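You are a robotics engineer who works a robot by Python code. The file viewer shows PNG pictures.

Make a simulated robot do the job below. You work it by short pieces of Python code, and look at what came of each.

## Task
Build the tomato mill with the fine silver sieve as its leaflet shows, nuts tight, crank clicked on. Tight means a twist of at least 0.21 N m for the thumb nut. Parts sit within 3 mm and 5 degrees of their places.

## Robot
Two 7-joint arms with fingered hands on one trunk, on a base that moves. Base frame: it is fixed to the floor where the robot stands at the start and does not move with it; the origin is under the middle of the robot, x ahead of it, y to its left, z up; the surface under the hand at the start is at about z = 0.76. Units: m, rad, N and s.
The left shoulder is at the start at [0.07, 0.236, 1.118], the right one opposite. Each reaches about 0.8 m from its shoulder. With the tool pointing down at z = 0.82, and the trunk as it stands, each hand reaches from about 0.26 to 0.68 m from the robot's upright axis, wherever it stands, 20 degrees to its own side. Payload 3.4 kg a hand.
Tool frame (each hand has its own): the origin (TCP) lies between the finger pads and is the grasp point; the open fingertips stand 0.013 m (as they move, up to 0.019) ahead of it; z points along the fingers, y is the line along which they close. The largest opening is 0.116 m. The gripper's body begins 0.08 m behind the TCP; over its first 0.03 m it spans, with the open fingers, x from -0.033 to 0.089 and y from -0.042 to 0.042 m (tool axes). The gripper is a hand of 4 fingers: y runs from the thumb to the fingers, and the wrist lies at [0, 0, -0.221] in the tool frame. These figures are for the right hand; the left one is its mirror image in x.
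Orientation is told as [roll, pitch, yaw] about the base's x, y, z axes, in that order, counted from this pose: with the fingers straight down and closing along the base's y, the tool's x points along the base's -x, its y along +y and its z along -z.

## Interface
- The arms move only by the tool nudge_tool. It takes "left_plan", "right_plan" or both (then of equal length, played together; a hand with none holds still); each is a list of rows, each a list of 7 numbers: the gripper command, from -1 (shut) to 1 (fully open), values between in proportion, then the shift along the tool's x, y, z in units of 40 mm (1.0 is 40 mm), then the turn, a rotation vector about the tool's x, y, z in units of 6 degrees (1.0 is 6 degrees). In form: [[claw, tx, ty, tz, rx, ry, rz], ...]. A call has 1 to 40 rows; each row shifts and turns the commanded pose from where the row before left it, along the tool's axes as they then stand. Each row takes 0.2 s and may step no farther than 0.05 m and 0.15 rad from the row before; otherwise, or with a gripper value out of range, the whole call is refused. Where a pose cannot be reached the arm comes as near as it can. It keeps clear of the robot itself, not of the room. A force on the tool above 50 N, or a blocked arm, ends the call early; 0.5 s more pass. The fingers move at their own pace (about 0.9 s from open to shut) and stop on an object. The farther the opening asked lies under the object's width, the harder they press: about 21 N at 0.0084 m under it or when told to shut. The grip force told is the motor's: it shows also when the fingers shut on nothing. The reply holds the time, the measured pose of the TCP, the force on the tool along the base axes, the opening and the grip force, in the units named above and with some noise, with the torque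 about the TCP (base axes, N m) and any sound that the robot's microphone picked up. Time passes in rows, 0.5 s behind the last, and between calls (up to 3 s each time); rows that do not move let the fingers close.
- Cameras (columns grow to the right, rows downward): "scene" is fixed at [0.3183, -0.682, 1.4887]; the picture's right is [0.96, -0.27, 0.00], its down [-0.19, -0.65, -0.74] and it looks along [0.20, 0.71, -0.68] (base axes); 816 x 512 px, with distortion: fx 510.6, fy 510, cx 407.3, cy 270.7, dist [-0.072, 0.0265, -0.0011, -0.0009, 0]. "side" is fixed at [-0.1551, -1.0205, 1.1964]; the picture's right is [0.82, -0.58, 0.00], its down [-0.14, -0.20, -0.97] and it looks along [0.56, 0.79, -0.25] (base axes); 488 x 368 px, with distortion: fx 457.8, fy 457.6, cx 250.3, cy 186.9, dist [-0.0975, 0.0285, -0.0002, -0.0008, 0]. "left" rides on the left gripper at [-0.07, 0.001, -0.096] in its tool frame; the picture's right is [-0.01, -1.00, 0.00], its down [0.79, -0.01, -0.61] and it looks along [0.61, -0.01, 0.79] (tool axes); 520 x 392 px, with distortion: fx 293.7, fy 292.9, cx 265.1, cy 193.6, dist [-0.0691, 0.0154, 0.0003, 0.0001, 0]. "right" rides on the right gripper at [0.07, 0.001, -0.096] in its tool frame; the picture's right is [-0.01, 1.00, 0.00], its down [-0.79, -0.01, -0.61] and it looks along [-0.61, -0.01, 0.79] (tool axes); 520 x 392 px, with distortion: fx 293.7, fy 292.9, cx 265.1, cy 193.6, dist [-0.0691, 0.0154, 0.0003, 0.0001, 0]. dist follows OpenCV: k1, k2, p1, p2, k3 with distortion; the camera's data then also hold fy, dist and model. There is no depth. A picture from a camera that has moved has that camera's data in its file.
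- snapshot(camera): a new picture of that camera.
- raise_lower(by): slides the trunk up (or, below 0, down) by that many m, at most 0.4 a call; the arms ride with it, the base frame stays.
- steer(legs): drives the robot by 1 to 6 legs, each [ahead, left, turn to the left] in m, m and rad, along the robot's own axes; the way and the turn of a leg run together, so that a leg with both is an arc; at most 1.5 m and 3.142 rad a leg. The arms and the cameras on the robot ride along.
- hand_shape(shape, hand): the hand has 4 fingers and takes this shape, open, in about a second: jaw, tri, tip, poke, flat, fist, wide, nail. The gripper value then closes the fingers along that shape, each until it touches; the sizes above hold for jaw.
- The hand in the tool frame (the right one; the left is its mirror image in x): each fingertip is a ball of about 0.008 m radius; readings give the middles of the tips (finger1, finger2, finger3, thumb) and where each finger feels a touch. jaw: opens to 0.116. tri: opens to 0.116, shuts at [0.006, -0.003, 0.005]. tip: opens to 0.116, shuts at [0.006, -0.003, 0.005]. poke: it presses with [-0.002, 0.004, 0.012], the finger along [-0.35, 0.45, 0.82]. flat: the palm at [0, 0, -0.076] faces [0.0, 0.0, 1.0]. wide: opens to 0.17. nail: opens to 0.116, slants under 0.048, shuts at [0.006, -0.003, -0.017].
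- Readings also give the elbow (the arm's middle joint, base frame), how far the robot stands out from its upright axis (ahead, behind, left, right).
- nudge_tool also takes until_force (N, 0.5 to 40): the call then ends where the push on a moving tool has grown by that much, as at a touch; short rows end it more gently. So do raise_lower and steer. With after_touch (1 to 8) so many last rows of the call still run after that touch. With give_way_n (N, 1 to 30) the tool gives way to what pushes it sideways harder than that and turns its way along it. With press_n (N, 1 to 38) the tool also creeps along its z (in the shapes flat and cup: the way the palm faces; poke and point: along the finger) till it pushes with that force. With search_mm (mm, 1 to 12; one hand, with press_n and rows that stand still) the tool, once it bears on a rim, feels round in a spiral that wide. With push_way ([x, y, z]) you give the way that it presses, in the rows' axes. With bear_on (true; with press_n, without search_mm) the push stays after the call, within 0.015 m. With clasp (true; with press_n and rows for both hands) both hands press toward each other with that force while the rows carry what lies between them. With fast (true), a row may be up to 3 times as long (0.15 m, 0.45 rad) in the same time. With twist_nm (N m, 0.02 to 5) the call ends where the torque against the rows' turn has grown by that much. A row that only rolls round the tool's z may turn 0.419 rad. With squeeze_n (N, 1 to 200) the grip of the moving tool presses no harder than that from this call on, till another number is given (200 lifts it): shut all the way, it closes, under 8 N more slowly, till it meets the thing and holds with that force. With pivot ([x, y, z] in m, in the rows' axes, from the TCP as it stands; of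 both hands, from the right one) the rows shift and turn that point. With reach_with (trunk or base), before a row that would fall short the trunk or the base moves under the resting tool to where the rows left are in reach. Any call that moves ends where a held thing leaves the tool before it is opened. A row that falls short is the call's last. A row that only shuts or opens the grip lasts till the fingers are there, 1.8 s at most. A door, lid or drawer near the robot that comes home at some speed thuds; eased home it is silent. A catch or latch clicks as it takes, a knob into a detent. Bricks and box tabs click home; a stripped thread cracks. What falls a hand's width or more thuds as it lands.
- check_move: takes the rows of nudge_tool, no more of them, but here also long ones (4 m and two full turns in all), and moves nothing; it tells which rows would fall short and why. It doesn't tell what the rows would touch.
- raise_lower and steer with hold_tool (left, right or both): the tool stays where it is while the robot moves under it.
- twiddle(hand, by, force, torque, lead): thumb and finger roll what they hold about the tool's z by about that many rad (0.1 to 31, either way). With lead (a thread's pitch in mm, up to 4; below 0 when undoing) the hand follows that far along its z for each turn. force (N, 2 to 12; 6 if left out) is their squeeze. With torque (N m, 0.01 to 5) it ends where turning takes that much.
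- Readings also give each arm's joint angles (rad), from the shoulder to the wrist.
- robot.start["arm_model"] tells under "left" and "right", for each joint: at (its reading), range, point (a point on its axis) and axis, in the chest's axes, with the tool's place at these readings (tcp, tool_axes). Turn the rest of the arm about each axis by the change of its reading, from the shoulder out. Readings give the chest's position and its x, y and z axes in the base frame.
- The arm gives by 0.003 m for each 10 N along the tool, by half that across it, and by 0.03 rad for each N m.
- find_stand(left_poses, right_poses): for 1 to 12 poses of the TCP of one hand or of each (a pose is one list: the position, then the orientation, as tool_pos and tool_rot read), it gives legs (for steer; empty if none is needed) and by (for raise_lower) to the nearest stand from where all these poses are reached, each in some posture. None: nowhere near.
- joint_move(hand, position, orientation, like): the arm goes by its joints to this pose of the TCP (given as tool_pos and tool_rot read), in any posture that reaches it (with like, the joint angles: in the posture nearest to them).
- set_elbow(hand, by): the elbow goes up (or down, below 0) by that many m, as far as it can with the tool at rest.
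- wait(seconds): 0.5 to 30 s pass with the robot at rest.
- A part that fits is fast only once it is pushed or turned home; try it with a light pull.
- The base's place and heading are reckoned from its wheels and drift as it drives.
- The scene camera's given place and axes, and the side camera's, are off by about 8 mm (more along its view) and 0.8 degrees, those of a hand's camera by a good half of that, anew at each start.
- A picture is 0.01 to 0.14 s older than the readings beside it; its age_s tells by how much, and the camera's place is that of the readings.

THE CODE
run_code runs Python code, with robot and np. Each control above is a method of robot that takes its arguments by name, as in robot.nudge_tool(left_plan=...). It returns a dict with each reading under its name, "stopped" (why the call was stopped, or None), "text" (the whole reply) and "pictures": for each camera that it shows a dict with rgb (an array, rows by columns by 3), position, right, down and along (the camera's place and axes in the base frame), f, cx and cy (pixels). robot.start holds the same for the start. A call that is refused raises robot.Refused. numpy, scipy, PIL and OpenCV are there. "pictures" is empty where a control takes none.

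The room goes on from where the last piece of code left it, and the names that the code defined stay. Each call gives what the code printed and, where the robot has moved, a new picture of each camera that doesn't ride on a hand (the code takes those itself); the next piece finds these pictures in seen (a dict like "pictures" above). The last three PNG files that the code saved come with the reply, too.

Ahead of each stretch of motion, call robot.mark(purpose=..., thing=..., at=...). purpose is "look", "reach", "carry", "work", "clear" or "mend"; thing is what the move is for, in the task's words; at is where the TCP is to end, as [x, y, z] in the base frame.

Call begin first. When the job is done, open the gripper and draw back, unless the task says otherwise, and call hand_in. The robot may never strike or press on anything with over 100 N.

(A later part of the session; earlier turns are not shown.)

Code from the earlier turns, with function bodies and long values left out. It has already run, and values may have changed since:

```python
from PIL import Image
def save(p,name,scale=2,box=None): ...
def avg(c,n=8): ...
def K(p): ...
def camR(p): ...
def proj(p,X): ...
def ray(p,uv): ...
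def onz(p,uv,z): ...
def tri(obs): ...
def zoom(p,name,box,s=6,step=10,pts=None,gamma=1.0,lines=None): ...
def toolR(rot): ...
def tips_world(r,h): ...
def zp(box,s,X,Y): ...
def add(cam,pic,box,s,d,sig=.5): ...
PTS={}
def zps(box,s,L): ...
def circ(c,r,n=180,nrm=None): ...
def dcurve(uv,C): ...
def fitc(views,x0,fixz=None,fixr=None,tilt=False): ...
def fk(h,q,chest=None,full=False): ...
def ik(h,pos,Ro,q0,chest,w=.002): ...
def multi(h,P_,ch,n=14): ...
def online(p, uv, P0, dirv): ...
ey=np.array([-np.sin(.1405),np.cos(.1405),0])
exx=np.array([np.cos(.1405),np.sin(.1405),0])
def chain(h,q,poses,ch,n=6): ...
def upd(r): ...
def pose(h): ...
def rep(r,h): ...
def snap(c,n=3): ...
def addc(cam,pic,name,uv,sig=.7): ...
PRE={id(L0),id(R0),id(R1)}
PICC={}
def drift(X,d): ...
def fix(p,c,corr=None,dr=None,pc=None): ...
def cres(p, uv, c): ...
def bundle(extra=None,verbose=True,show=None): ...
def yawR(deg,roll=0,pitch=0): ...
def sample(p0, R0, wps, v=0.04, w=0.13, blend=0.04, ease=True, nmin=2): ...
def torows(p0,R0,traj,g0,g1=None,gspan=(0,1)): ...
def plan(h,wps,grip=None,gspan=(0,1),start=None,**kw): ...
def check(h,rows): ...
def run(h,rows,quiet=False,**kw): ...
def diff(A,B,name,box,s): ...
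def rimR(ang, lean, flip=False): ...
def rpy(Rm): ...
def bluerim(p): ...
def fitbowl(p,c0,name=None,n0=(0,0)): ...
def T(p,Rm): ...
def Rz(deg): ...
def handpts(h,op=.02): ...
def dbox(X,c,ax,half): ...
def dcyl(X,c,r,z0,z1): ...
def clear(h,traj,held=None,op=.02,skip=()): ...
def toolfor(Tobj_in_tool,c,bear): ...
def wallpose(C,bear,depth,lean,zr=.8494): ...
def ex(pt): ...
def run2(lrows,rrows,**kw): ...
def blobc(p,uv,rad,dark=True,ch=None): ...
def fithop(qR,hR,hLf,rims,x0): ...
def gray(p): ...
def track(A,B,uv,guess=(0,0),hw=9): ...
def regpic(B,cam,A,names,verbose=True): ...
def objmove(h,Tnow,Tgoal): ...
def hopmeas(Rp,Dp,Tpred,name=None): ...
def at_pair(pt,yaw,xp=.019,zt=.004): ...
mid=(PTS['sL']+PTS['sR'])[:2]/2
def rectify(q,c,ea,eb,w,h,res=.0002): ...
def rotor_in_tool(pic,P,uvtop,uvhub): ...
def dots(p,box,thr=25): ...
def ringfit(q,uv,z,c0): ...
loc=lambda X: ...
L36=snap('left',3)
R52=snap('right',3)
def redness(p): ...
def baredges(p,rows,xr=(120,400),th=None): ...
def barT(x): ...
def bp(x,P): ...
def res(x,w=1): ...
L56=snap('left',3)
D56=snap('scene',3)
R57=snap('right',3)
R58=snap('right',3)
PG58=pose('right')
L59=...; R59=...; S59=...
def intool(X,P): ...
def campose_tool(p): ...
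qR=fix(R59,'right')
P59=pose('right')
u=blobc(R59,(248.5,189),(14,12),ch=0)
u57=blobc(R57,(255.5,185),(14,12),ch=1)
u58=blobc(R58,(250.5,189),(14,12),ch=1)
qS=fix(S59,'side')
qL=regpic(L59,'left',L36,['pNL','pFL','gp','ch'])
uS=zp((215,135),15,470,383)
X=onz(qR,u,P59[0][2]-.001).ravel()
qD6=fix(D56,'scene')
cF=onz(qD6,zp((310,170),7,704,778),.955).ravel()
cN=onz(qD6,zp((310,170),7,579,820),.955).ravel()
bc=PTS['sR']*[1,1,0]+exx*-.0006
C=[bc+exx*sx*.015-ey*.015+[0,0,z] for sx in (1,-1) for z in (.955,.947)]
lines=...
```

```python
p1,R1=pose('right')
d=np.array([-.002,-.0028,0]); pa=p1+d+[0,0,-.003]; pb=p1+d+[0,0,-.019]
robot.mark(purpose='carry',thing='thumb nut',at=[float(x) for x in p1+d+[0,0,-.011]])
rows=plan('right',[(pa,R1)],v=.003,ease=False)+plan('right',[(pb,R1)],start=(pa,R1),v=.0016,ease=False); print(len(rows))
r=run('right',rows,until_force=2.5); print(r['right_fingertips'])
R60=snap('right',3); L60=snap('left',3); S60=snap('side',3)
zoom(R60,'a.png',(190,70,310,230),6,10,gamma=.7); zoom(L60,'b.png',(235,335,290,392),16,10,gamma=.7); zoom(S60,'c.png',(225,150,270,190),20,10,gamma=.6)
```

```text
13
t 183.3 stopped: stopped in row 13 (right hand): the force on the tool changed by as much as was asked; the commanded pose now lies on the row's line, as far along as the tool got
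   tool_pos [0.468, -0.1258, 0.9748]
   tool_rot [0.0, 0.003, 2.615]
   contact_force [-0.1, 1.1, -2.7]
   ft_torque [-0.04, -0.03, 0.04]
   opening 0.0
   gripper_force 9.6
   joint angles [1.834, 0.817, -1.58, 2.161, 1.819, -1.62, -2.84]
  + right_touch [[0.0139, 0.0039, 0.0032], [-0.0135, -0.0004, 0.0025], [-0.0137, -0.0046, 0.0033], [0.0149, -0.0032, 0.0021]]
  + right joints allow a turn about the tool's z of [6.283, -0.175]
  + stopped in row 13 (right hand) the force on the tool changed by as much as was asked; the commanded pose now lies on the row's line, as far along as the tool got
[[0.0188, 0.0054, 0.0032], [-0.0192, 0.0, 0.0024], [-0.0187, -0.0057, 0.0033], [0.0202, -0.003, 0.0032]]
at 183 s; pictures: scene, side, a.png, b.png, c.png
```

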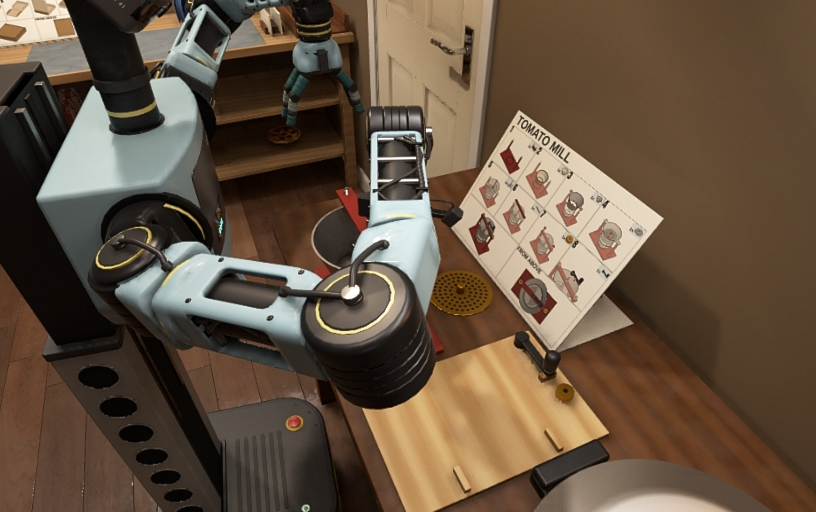

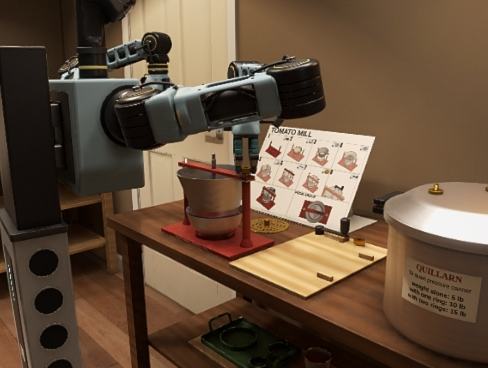

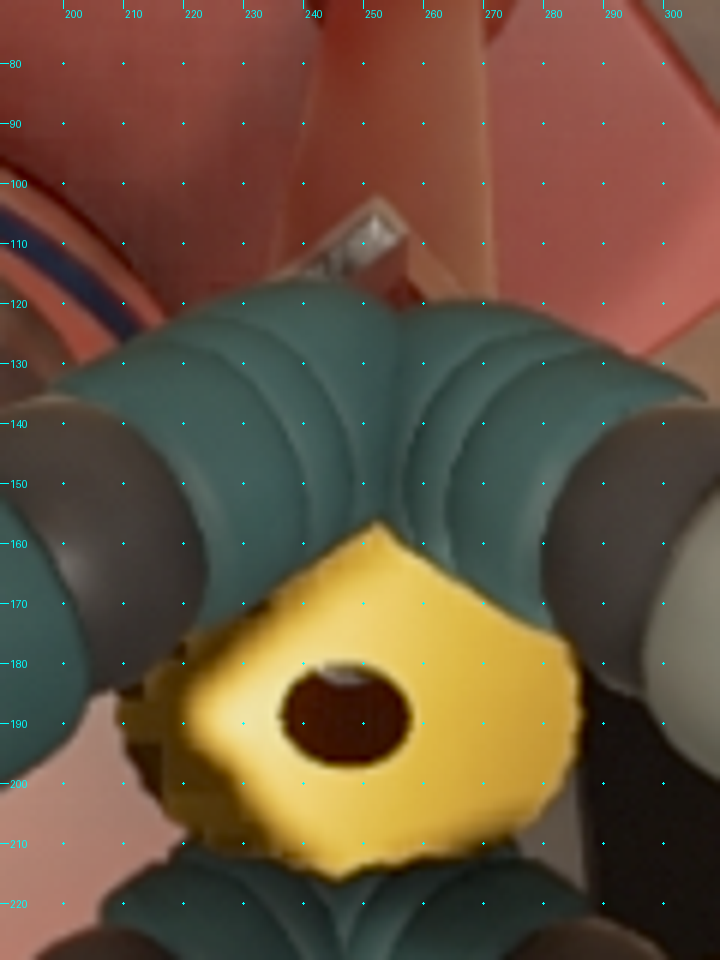

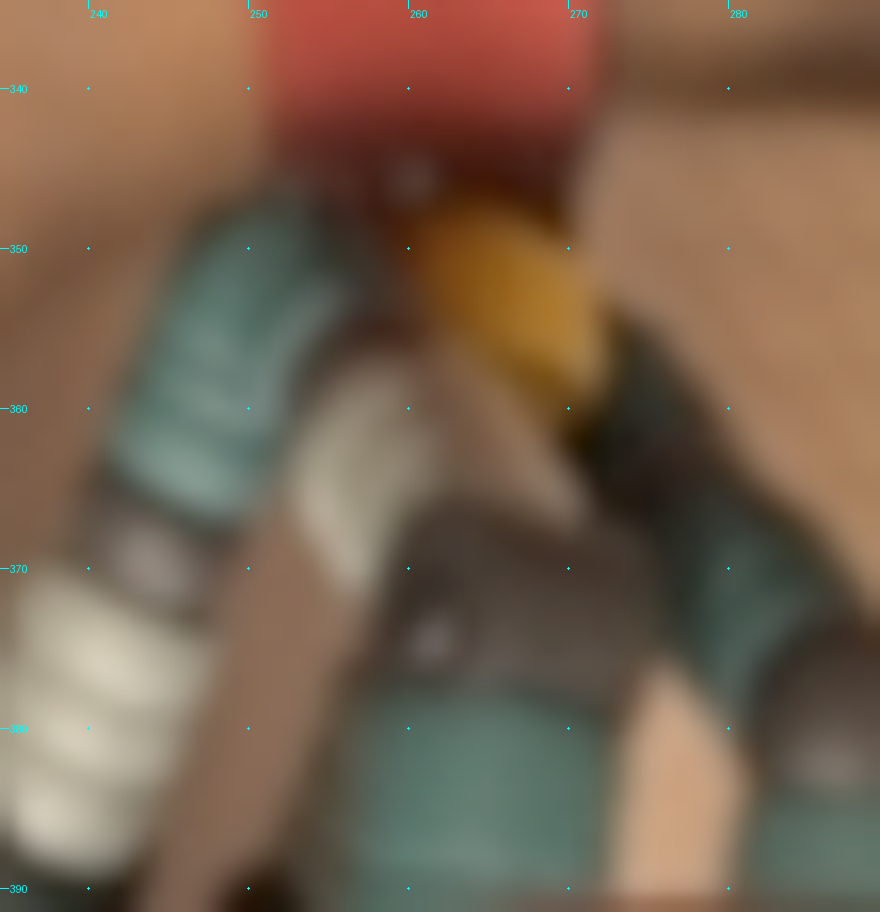

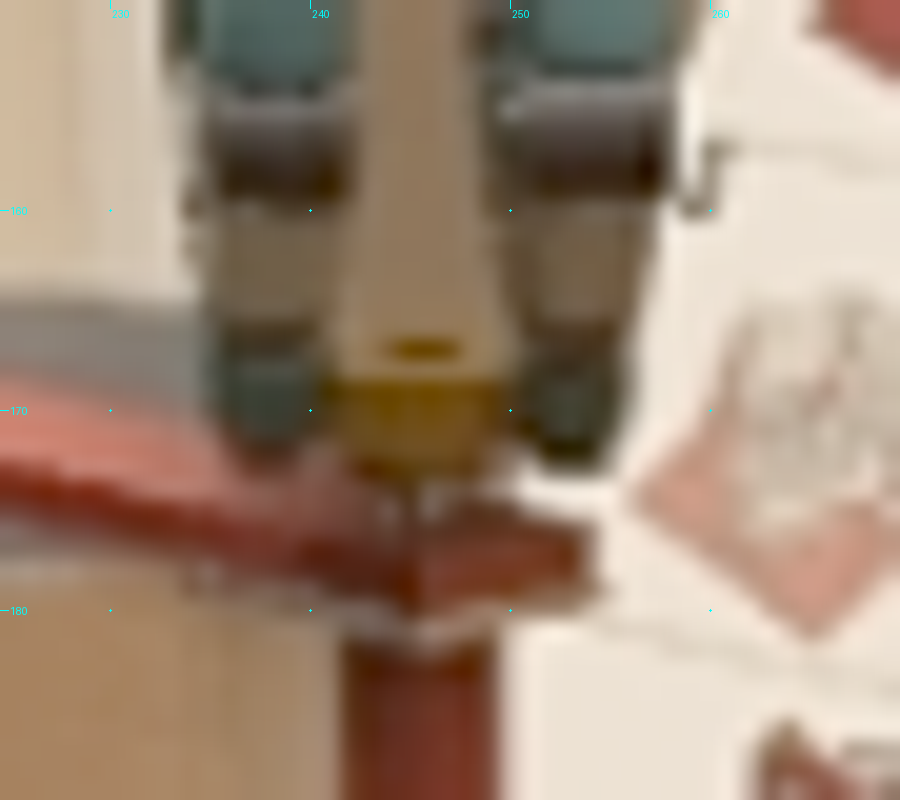

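```python
def turnrows(ang,g,step=.36,dz=0,dxy=(0,0)):
    n=max(2,int(np.ceil(abs(ang)/step))+1); w=np.ones(n); 
    if n>=4: w[[0,-1]]=.5
    w/=w.sum()
    return [[float(g),0.,0.,float(dz*k/.04),0.,0.,float(ang*k/np.radians(6))] for k in w]
p1,R1=pose('right')
robot.mark(purpose='work',thing='thumb nut',at=[float(PTS['sR'][0]),float(PTS['sR'][1]),.973])
r=run('right',turnrows(5.55,-1),pivot=[.0003,-.0024,0],press_n=2,twist_nm=.12); print(r['right_fingertips']); print(r['text'][:300])
R61=snap('right',3); L61=snap('left',3); S61=snap('side',3)
zoom(R61,'a.png',(190,70,310,230),6,10,gamma=.7); zoom(L61,'b.png',(235,335,290,392),16,10,gamma=.7); zoom(S61,'c.png',(225,150,270,190),20,10,gamma=.6)
```

```text
t 187.3 stopped: None
   tool_pos [0.4688, -0.1284, 0.9744]
   tool_rot [0.005, 0.0, -2.931]
   contact_force [-1.4, 0.3, 0.5]
   ft_torque [0.01, -0.04, 0.05]
   opening 0.0
   gripper_force 10.2
   joint angles [1.969, 0.806, -1.726, 2.152, 1.871, -1.538, 2.677]
  + right_touch [[0.014, 0.005, 0.0027], [-0.0155, -0.0025, 0.0023], [-0.0157, -0.0044, 0.0028], [0.0146, -0.0026, 0.002]]
  + right joints allow a turn about the tool's z of [0.349, -5.76]
[[0.0188, 0.0054, 0.0032], [-0.0192, 0.0, 0.0024], [-0.0187, -0.0057, 0.0033], [0.0202, -0.003, 0.0032]]
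clock: 187.3
left_tool_pos: [0.4189, 0.2501, 1.068]
left_tool_rot: [-0.004, 0.001, 1.707]
left_contact_force: [-1.4, 0.3, -0.1]
left_ft_torque: [-0.02, 0.05, -0.01]
left_opening: 0.1198
left_gripper_force: 0.0
left_shape: wide
left_fingertips: [[-0.0193, 0.0684, 0.0042], [0.0185, 0.0669, 0.0038], [0
at 187 s; pictures: scene, side, a.png, b.png, c.png
```

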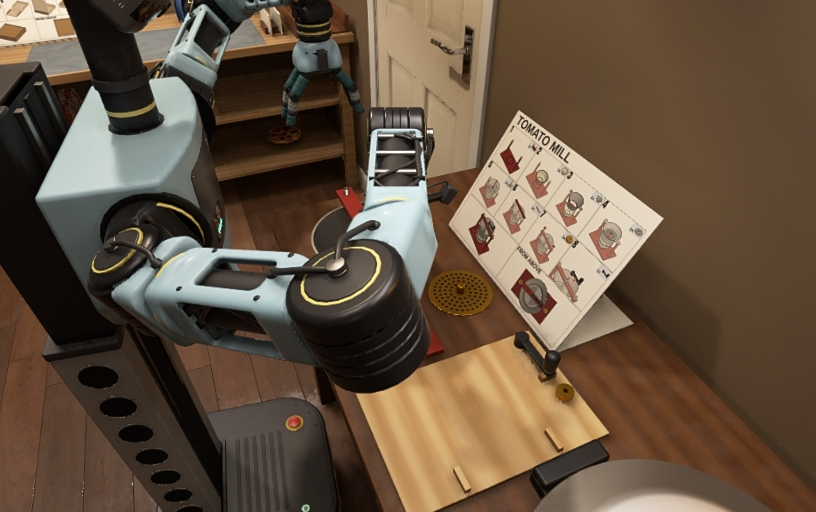

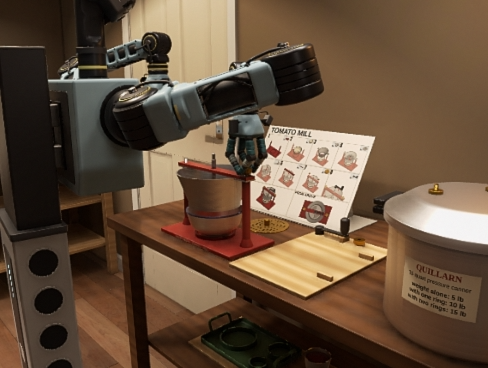

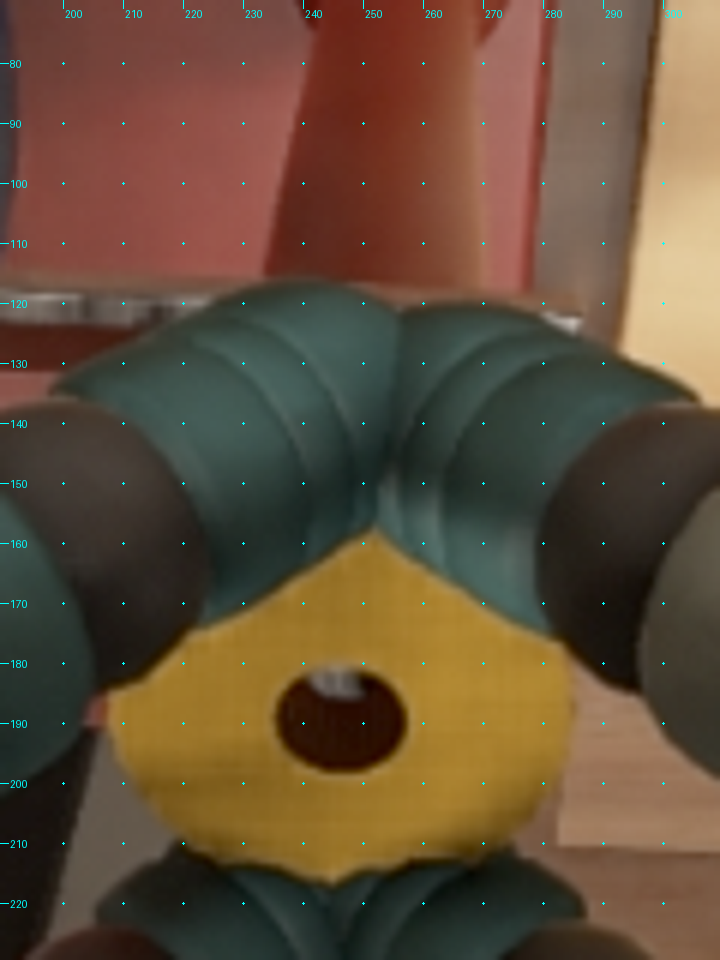

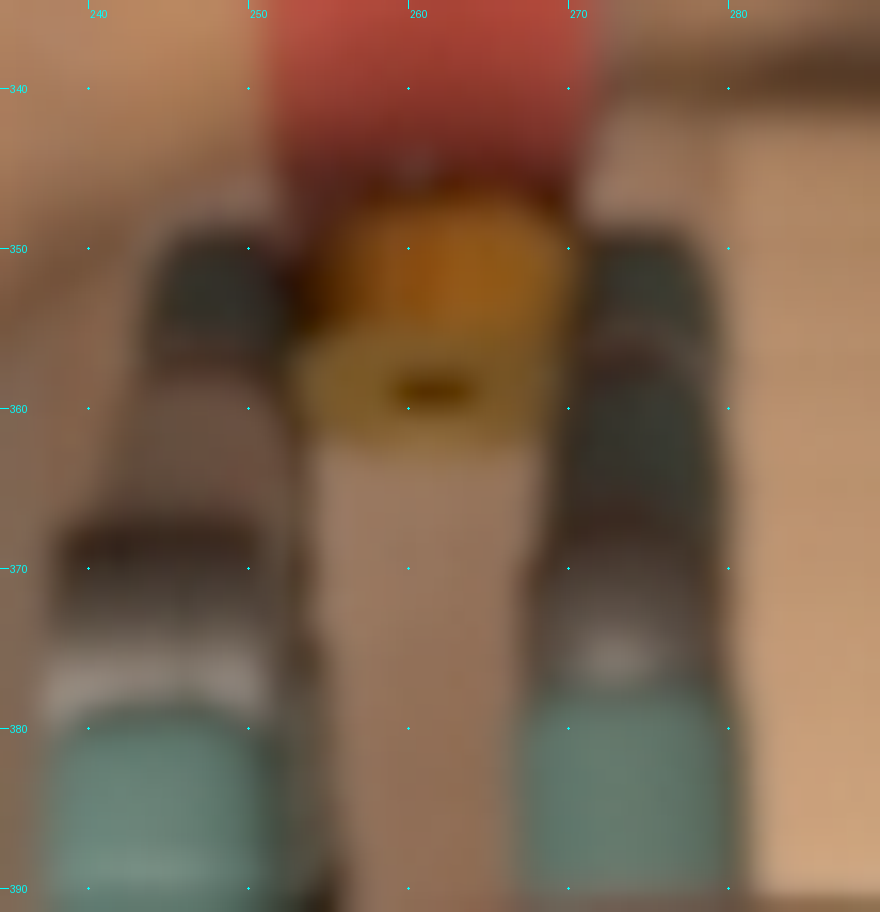

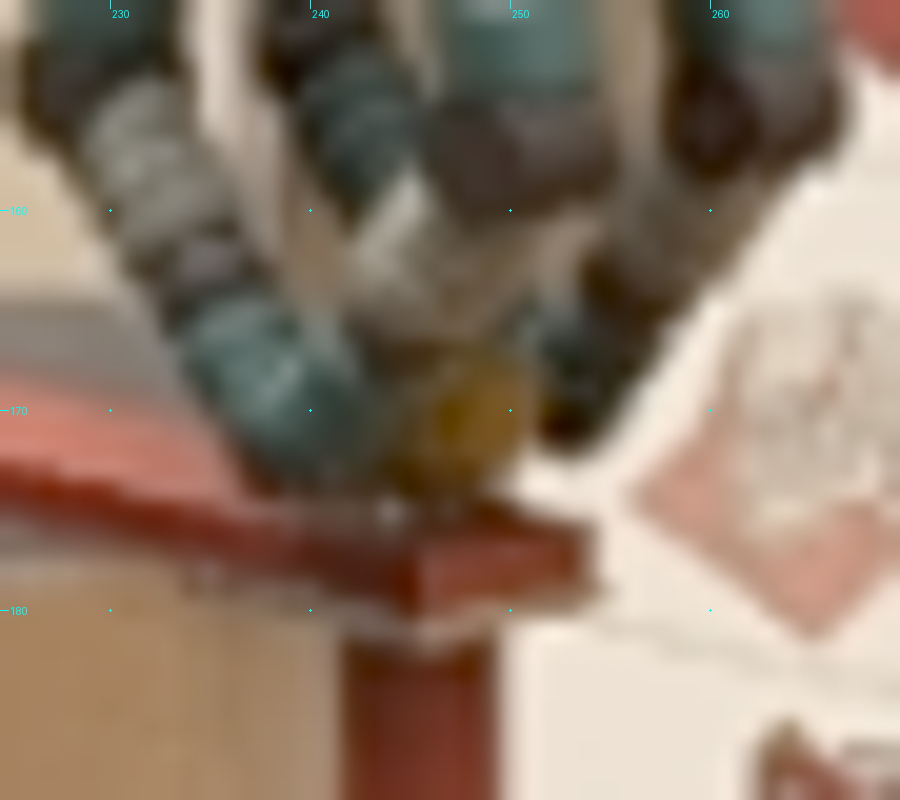

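```python
def zon(q,uv,xy):
    zs=np.linspace(.955,1.0,901); P=np.c_[np.full_like(zs,xy[0]),np.full_like(zs,xy[1]),zs]; e=proj(q,P)-uv; i=np.argmin(np.abs(e[:,1])); return round(zs[i],4),e[i].round(1)
qL=regpic(L61,'left',L36,['pNL','pFL','gp','ch'])
print('nut top',zon(qL,zp((235,335),16,432,391),PTS['sR']))
qS=fix(S60,'side'); print('before',zon(qS,zp((225,150),20,423,349),PTS['sR']))
def backrows(ang,shift=(0,0,0),g=-.62):
    rows=turnrows(-ang,g,step=.41)
    return [[g,shift[0]/.04,shift[1]/.04,shift[2]/.04,0,0,0]]+rows
r=run('right',[[-.62,0,0,0,0,0,0]]+backrows(5.55,(0,-.0026,.0008)),quiet=True); print(r['stopped'],r['right_tool_pos'],r['right_tool_rot'],r['right_opening'],r['right_fingertips'])
R62=snap('right',3); S62=snap('side',3); L62=snap('left',3)
zoom(R62,'a.png',(170,70,340,240),6,10,gamma=.7); zoom(S62,'c.png',(225,150,270,190),20,10,gamma=.6)
```

```text
reg 4 [-0.0019 -0.0014  0.0001 -0.0002 -0.0005 -0.0003] 0.2
nut top (np.float64(0.9738), array([ 0.4, -0. ]))
before (np.float64(0.9766), array([-0.2,  0. ]))
None [0.4688, -0.1253, 0.9731] [0.006, -0.002, 2.623] 0.0222 [[0.0191, 0.0189, 0.0049], [-0.0194, 0.019, 0.005], [-0.0186, -0.0191, 0.0056], [0.0181, -0.0191, 0.0049]]
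at 192 s; pictures: scene, side, a.png, c.png
```

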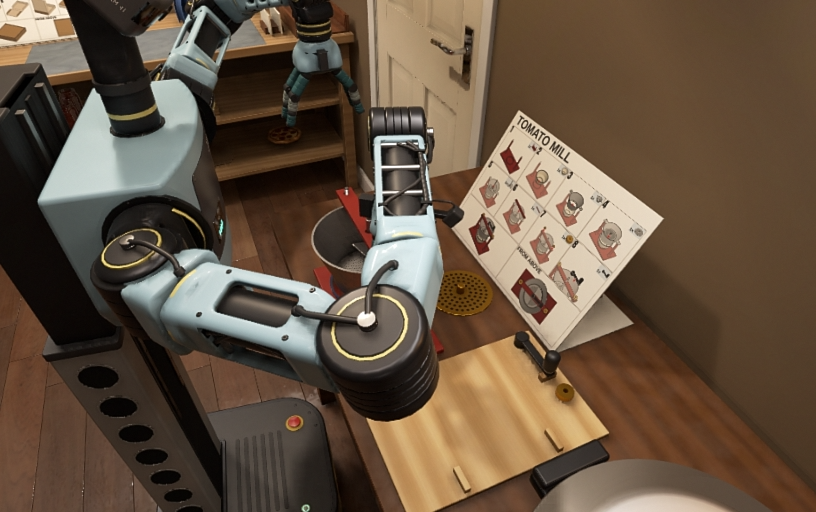

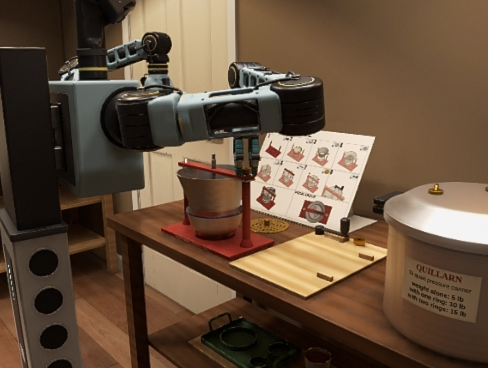

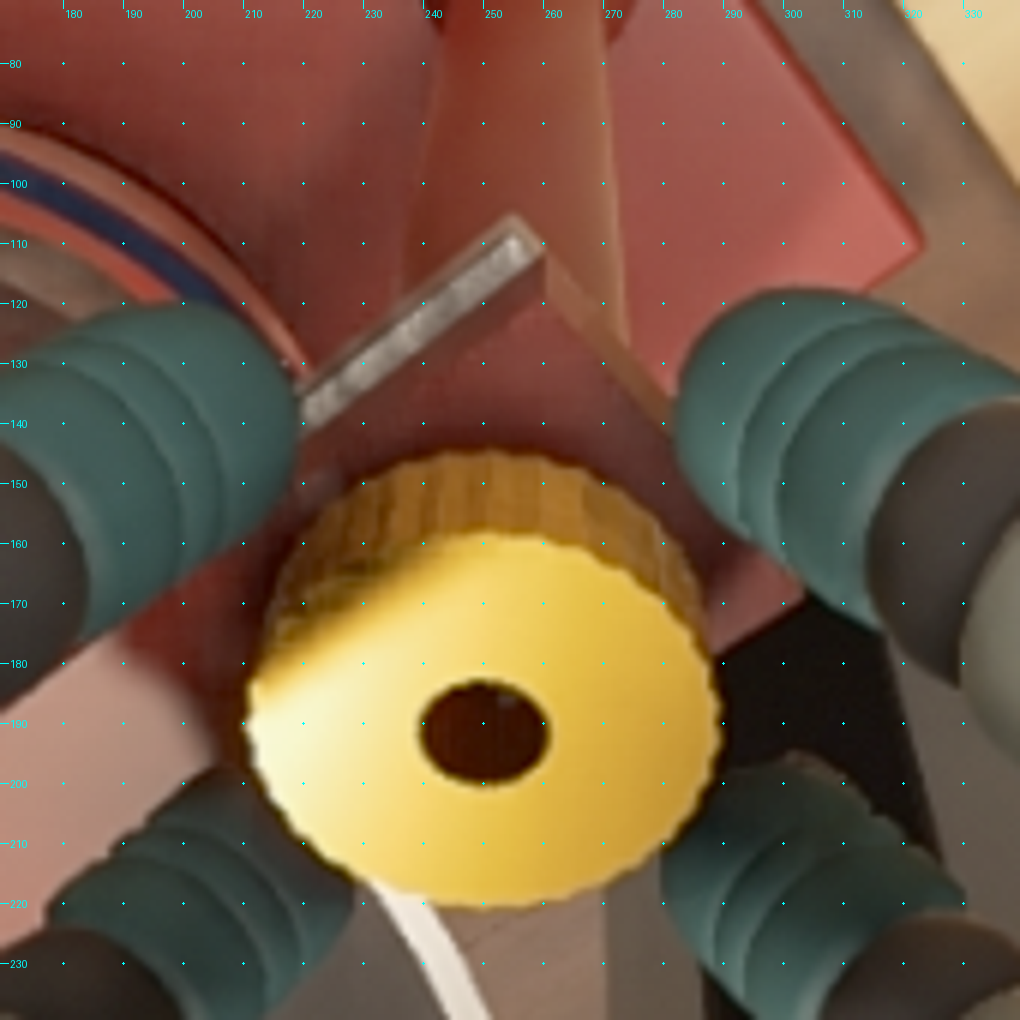

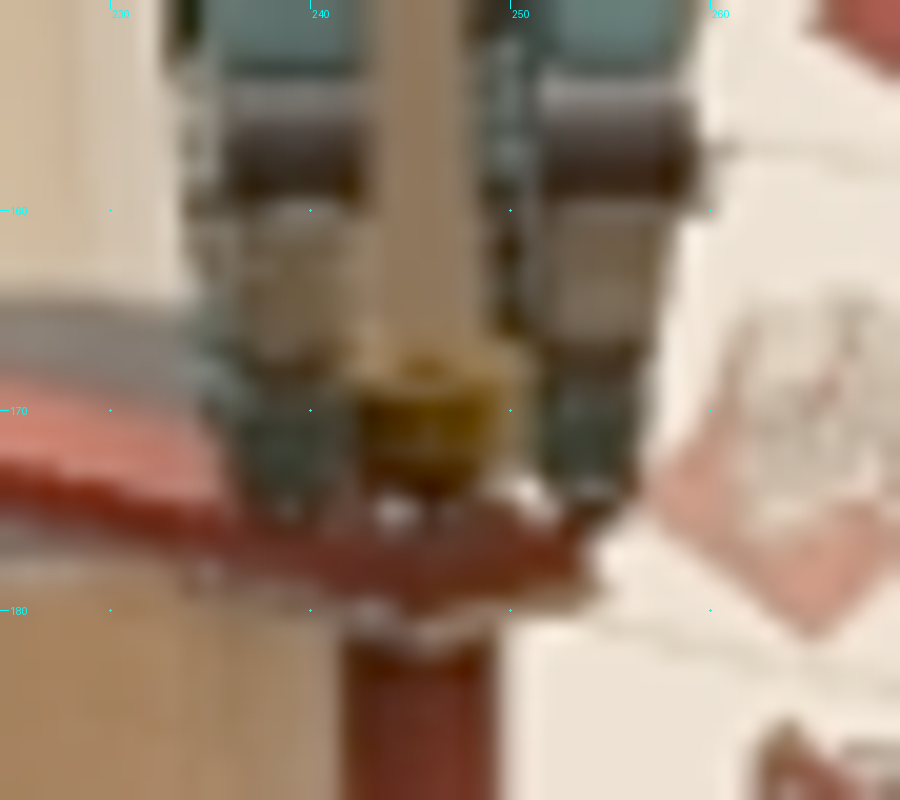

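```python
rows=[[-.7,0,-.0007/.04,0,0,0,0],[-1,0,0,0,0,0,0]]+turnrows(5.55,-1,step=.3,dz=.0015)
r=run('right',rows,twist_nm=.1,squeeze_n=8); print(r['right_fingertips'])
R63=snap('right',3); L63=snap('left',3); S63=snap('side',3)
zoom(R63,'a.png',(190,70,310,230),6,10,gamma=.7); zoom(L63,'b.png',(235,335,290,392),16,10,gamma=.7)
```

```text
t 197.6 stopped: None
   tool_pos [0.4684, -0.1237, 0.9704]
   tool_rot [0.0, -0.003, -2.932]
   contact_force [-1.7, -1.7, 0.7]
   ft_torque [-0.01, -0.04, 0.03]
   opening 0.0026
   gripper_force 8.3
   joint angles [1.969, 0.798, -1.728, 2.15, 1.873, -1.534, 2.684]
  + right_touch [[0.0136, 0.0061, 0.0038], [-0.0154, 0.0021, 0.0038], [-0.0153, -0.004, 0.0023], [0.0148, -0.0038, 0.0033]]
  + right joints allow a turn about the tool's z of [0.349, -5.76]
[[0.0191, 0.0098, 0.0039], [-0.0194, 0.0071, 0.0039], [-0.019, -0.0055, 0.0039], [0.0201, -0.0066, 0.0042]]
at 198 s; pictures: scene, side, a.png, b.png
```

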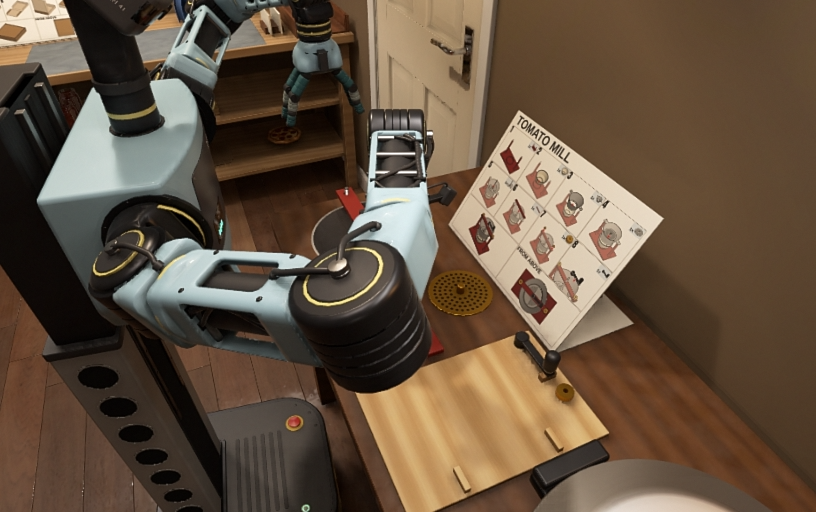

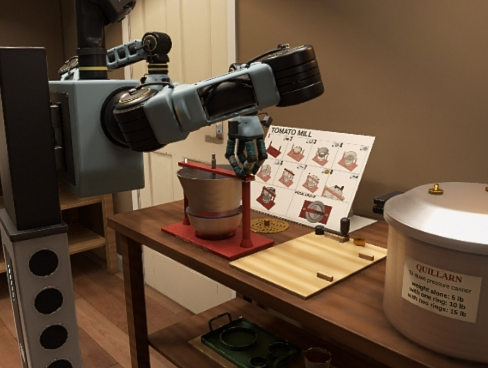

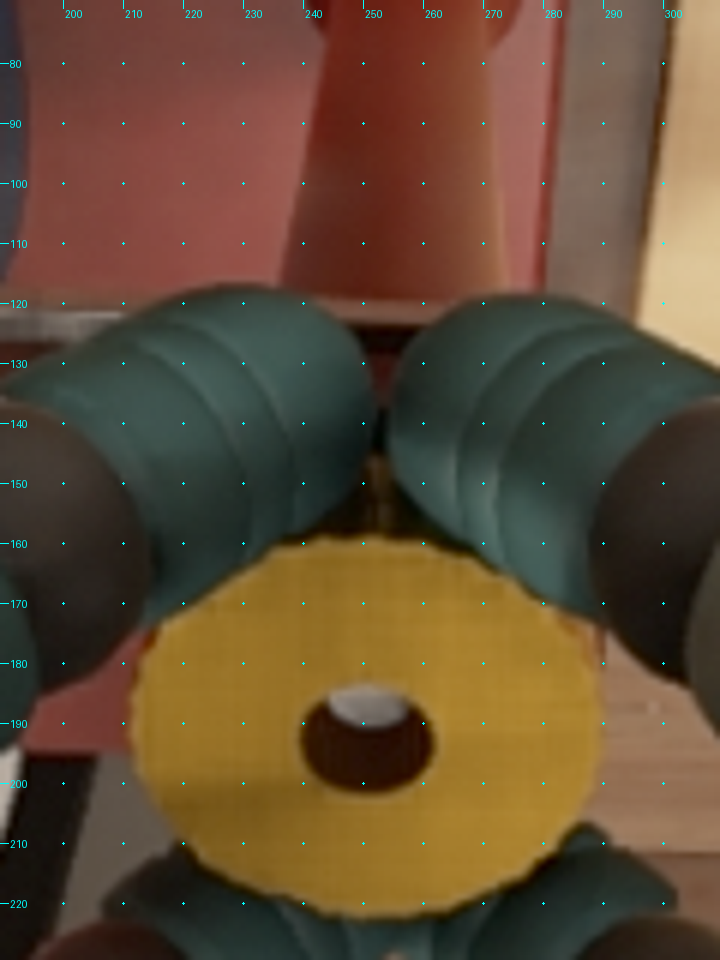

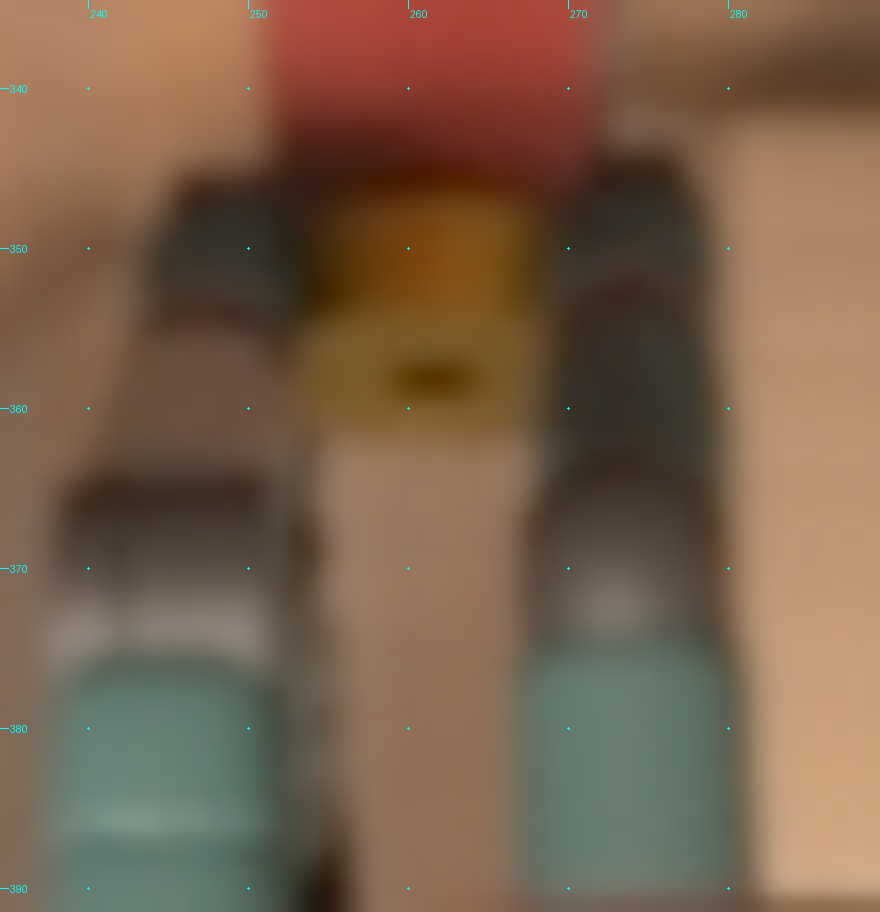

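```python
def cycle(shift=(0,0,-.001),dz=.0012,step=.3,tw=.1,ang=5.55,sq=8):
    r=run('right',[[-.62,0,0,0,0,0,0]]+backrows(ang,shift),quiet=True)
    print(' back',r['stopped'],r['right_tool_pos'],r['right_tool_rot'],r['right_contact_force'])
    r=run('right',[[-1,0,0,0,0,0,0]]+turnrows(ang,-1,step=step,dz=dz),twist_nm=tw,squeeze_n=sq,quiet=True)
    print(' turn',r['stopped'],r['right_tool_pos'],r['right_tool_rot'],r['right_contact_force'],r['right_ft_torque'],r['right_opening'],r['right_gripper_force'],[ (k,v) for k,v in r.items() if 'sound' in k or 'heard' in k or 'allow' in k])
    return r
robot.mark(purpose='work',thing='thumb nut',at=[float(PTS['sR'][0]),float(PTS['sR'][1]),.971])
r=cycle(shift=(0,.0004,-.001))
R64=snap('right',3); L64=snap('left',3)
zoom(R64,'a.png',(190,70,310,230),6,10,gamma=.7); zoom(L64,'b.png',(235,335,290,392),16,10,gamma=.7)
```

```text
back None [0.4706, -0.1255, 0.9718] [0.003, 0.006, 2.621] [0.0, 0.1, 0.1]
 turn None [0.4699, -0.1252, 0.9699] [0.002, 0.001, -2.936] [1.1, 0.4, 2.1] [0.05, 0.01, -0.02] 0.0022 8.0 [("right joints allow a turn about the tool's z of", [0.349, -5.76])]
at 209 s; pictures: scene, side, a.png, b.png
```

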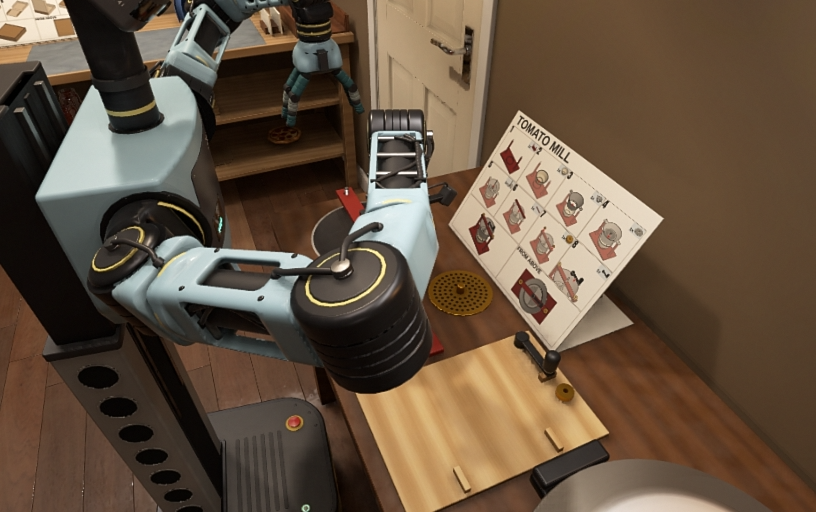

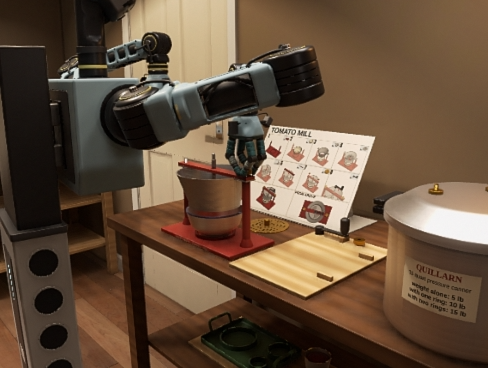

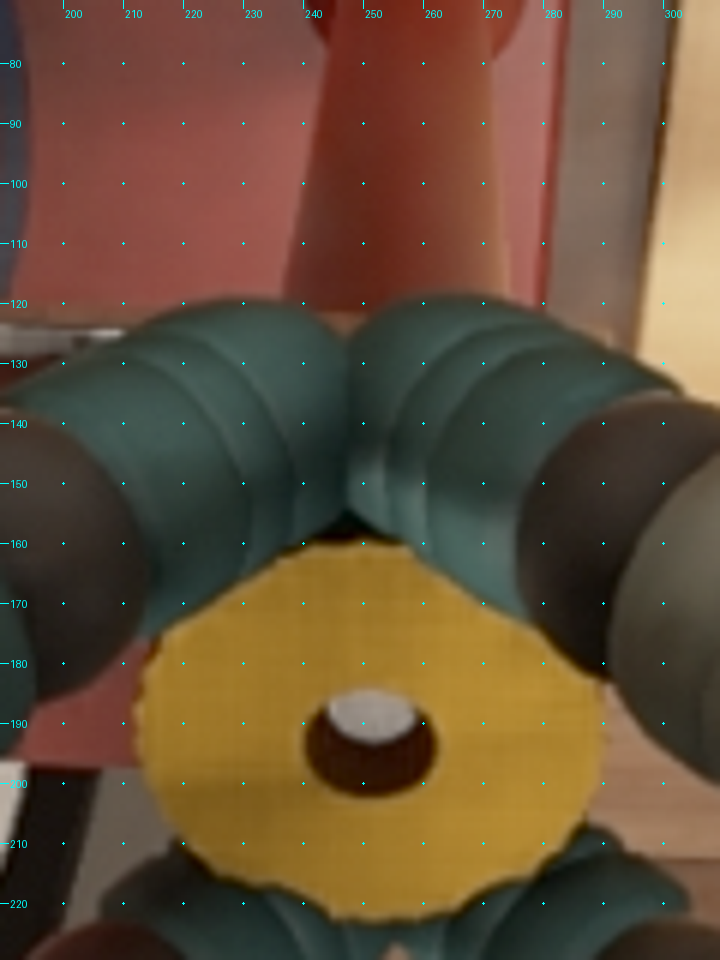

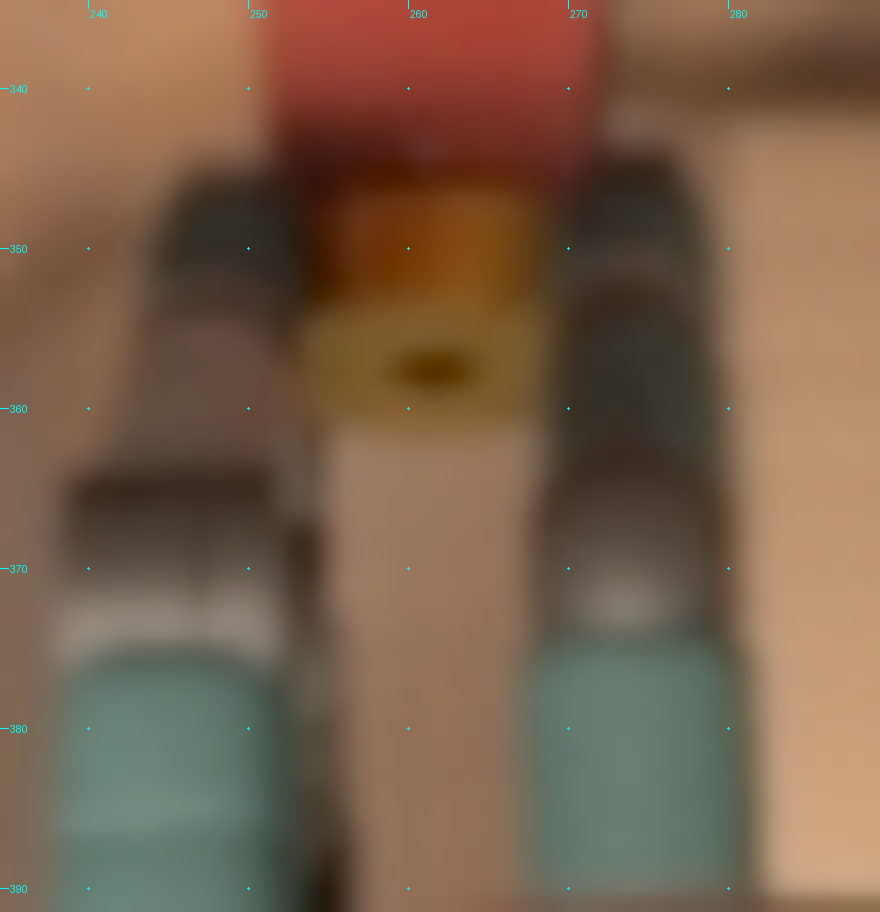

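```python
r=cycle(shift=(0,0,-.0013),dz=.0011,step=.24)
R65=snap('right',3); L65=snap('left',3)
zoom(R65,'a.png',(190,70,310,230),6,10,gamma=.7); zoom(L65,'b.png',(235,335,290,392),16,10,gamma=.7)
```

```text
back None [0.4696, -0.1264, 0.9705] [-0.001, 0.001, 2.614] [-1.5, -0.5, 0.5]
 turn stopped in row 6 (right hand): the torque grew by the amount asked; the commanded pose is now the measured one [0.4705, -0.1294, 0.9692] [0.013, -0.003, 2.128] [-2.2, -5.6, 0.1] [0.03, 0.13, 0.01] 0.0 7.7 [("right joints allow a turn about the tool's z of", [5.411, -0.524])]
at 217 s; pictures: scene, side, a.png, b.png
```

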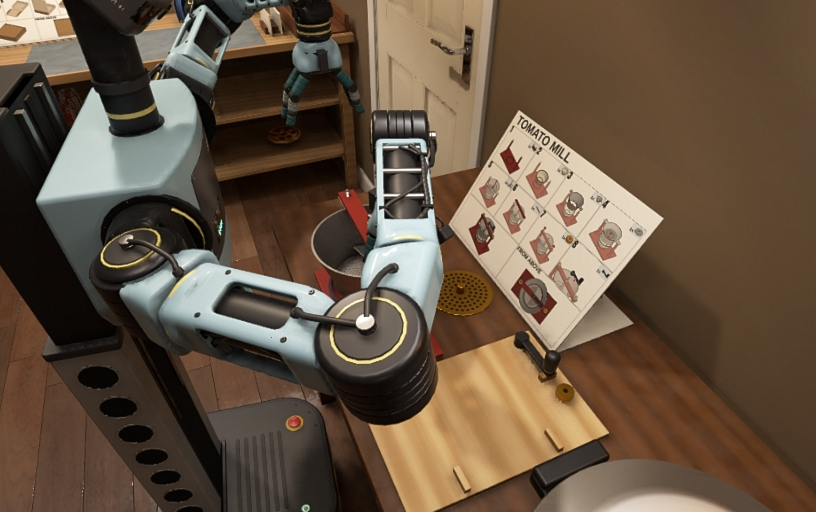

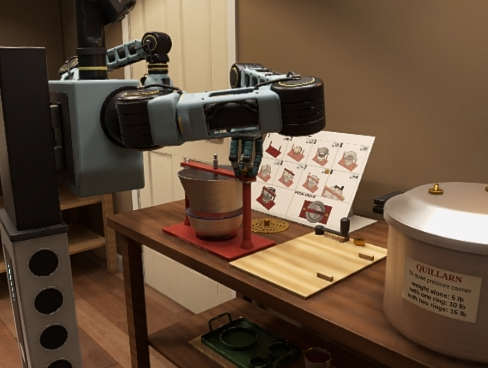

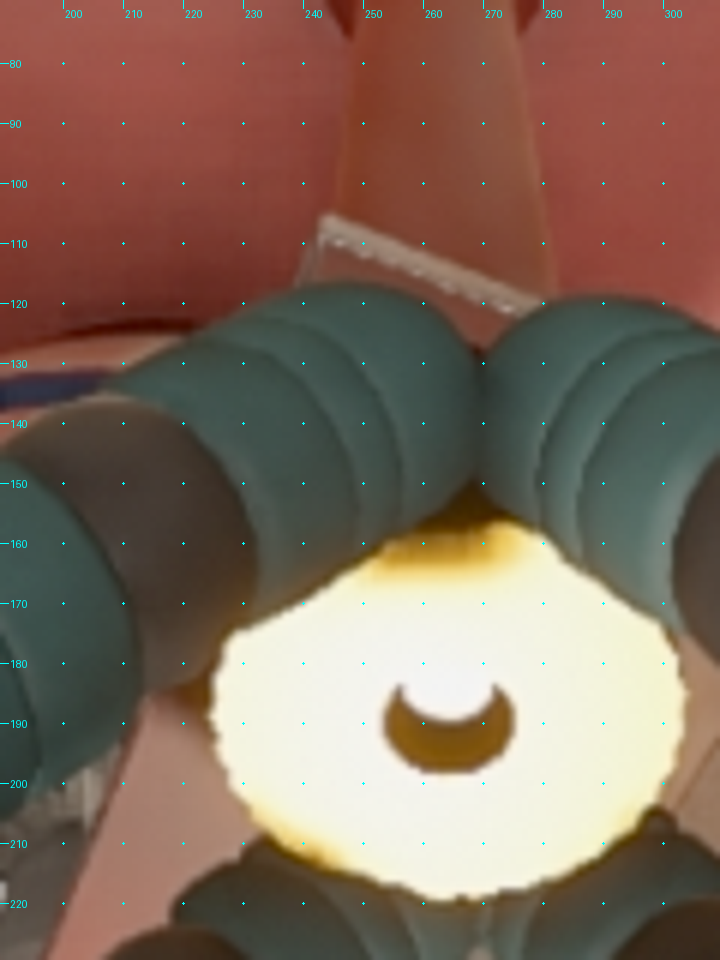

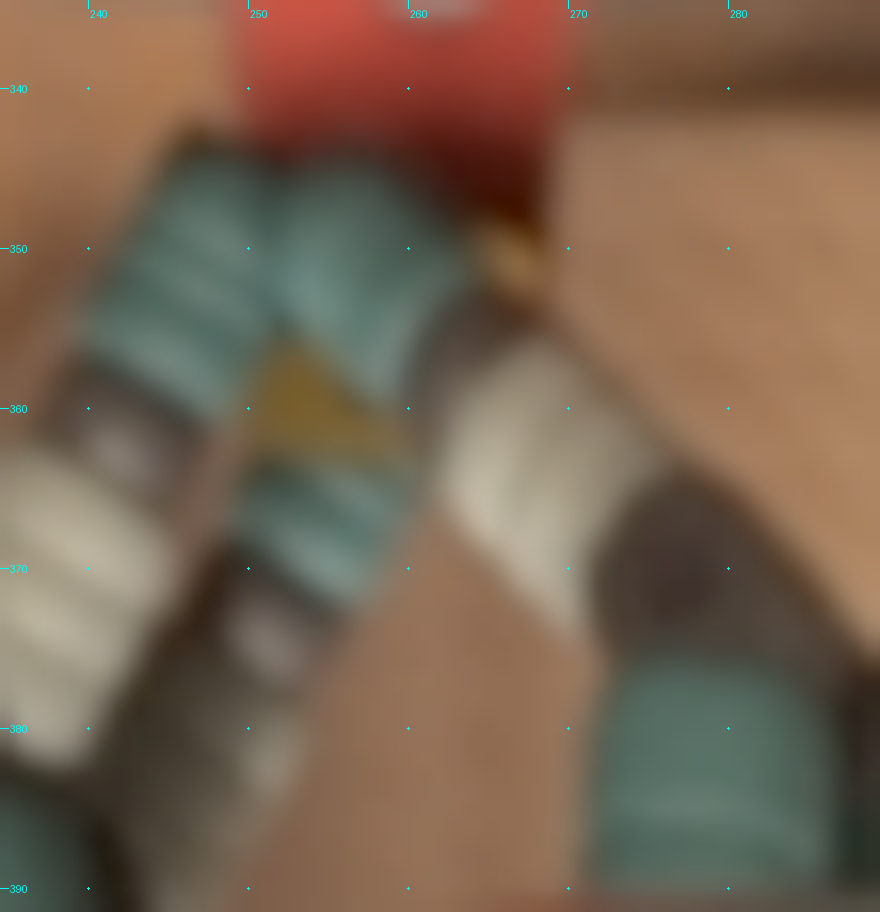

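```python
S65=snap('side',3); D65=snap('scene',3)
def side_by(A,B,box,s,name,g=1):
    ims=[]
    for P_ in (A,B):
        zoom(P_,'t.png',box,s,10,gamma=g); ims.append(Image.open('t.png').copy())
    W=Image.new('RGB',(ims[0].width*2+6,ims[0].height)); W.paste(ims[0],(0,0)); W.paste(ims[1],(ims[0].width+6,0)); W.save(name)
side_by(L64,L65,(170,100,360,392),3.6,'a.png')
side_by(S63,S65,(150,135,290,270),5.5,'b.png')
save(R65,'c.png',2)
print(r['text'])
```

```text
clock: 216.9
left_tool_pos: [0.4197, 0.2494, 1.067]
left_tool_rot: [-0.006, 0.002, 1.708]
left_contact_force: [0.4, 0.9, 0.4]
left_ft_torque: [-0.06, 0.01, -0.03]
left_opening: 0.1198
left_gripper_force: 0.0
left_shape: wide
left_fingertips: [[-0.0193, 0.0684, 0.0042], [0.0185, 0.0669, 0.0038], [0.0188, -0.0689, 0.0039], [-0.0185, -0.0672, 0.0045]]
left_joint angles: [2.489, 1.25, -1.901, 2.258, -1.009, 1.808, 1.169]
left_elbow: [0.2451, 0.4842, 1.2019]
right_tool_pos: [0.4705, -0.1294, 0.9692]
right_tool_rot: [0.013, -0.003, 2.128]
right_contact_force: [-2.2, -5.6, 0.1]
right_ft_torque: [0.03, 0.13, 0.01]
right_opening: 0.0
right_gripper_force: 7.7
right_shape: tip
right_fingertips: [[0.0178, 0.0136, 0.0035], [-0.0196, 0.0116, 0.0056], [-0.0192, -0.0005, 0.0018], [0.02, 0.0002, 0.0028]]
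right_touch: [[0.0146, 0.0122, 0.0029], [-0.0151, 0.0106, 0.011], [-0.0138, 0.0024, 0.003], [0.0149, 0.0012, 0.0026]]
right_joint angles: [1.679, 0.808, -1.433, 2.143, 1.761, -1.717, -2.346]
right_elbow: [0.3791, -0.4178, 1.1478]
right joints allow a turn about the tool's z of: [5.411, -0.524]
trunk travel left (down, up): [-0.628, 0.312]
robot x, y, heading: [0.1011, 0.0008, -0.001]
stands out: [0.43, 0.263, 0.554, 0.479]
chest position: [0.1017, 0.0, 1.1187]
chest axes: [[1.0, -0.0015, -0.0016], [0.0015, 1.0, 0.0004], [0.0016, -0.0004, 1.0]]
stopped in row 6 (right hand): the torque grew by the amount asked; the commanded pose is now the measured one
at 217 s; pictures: t.png, b.png, c.png
```

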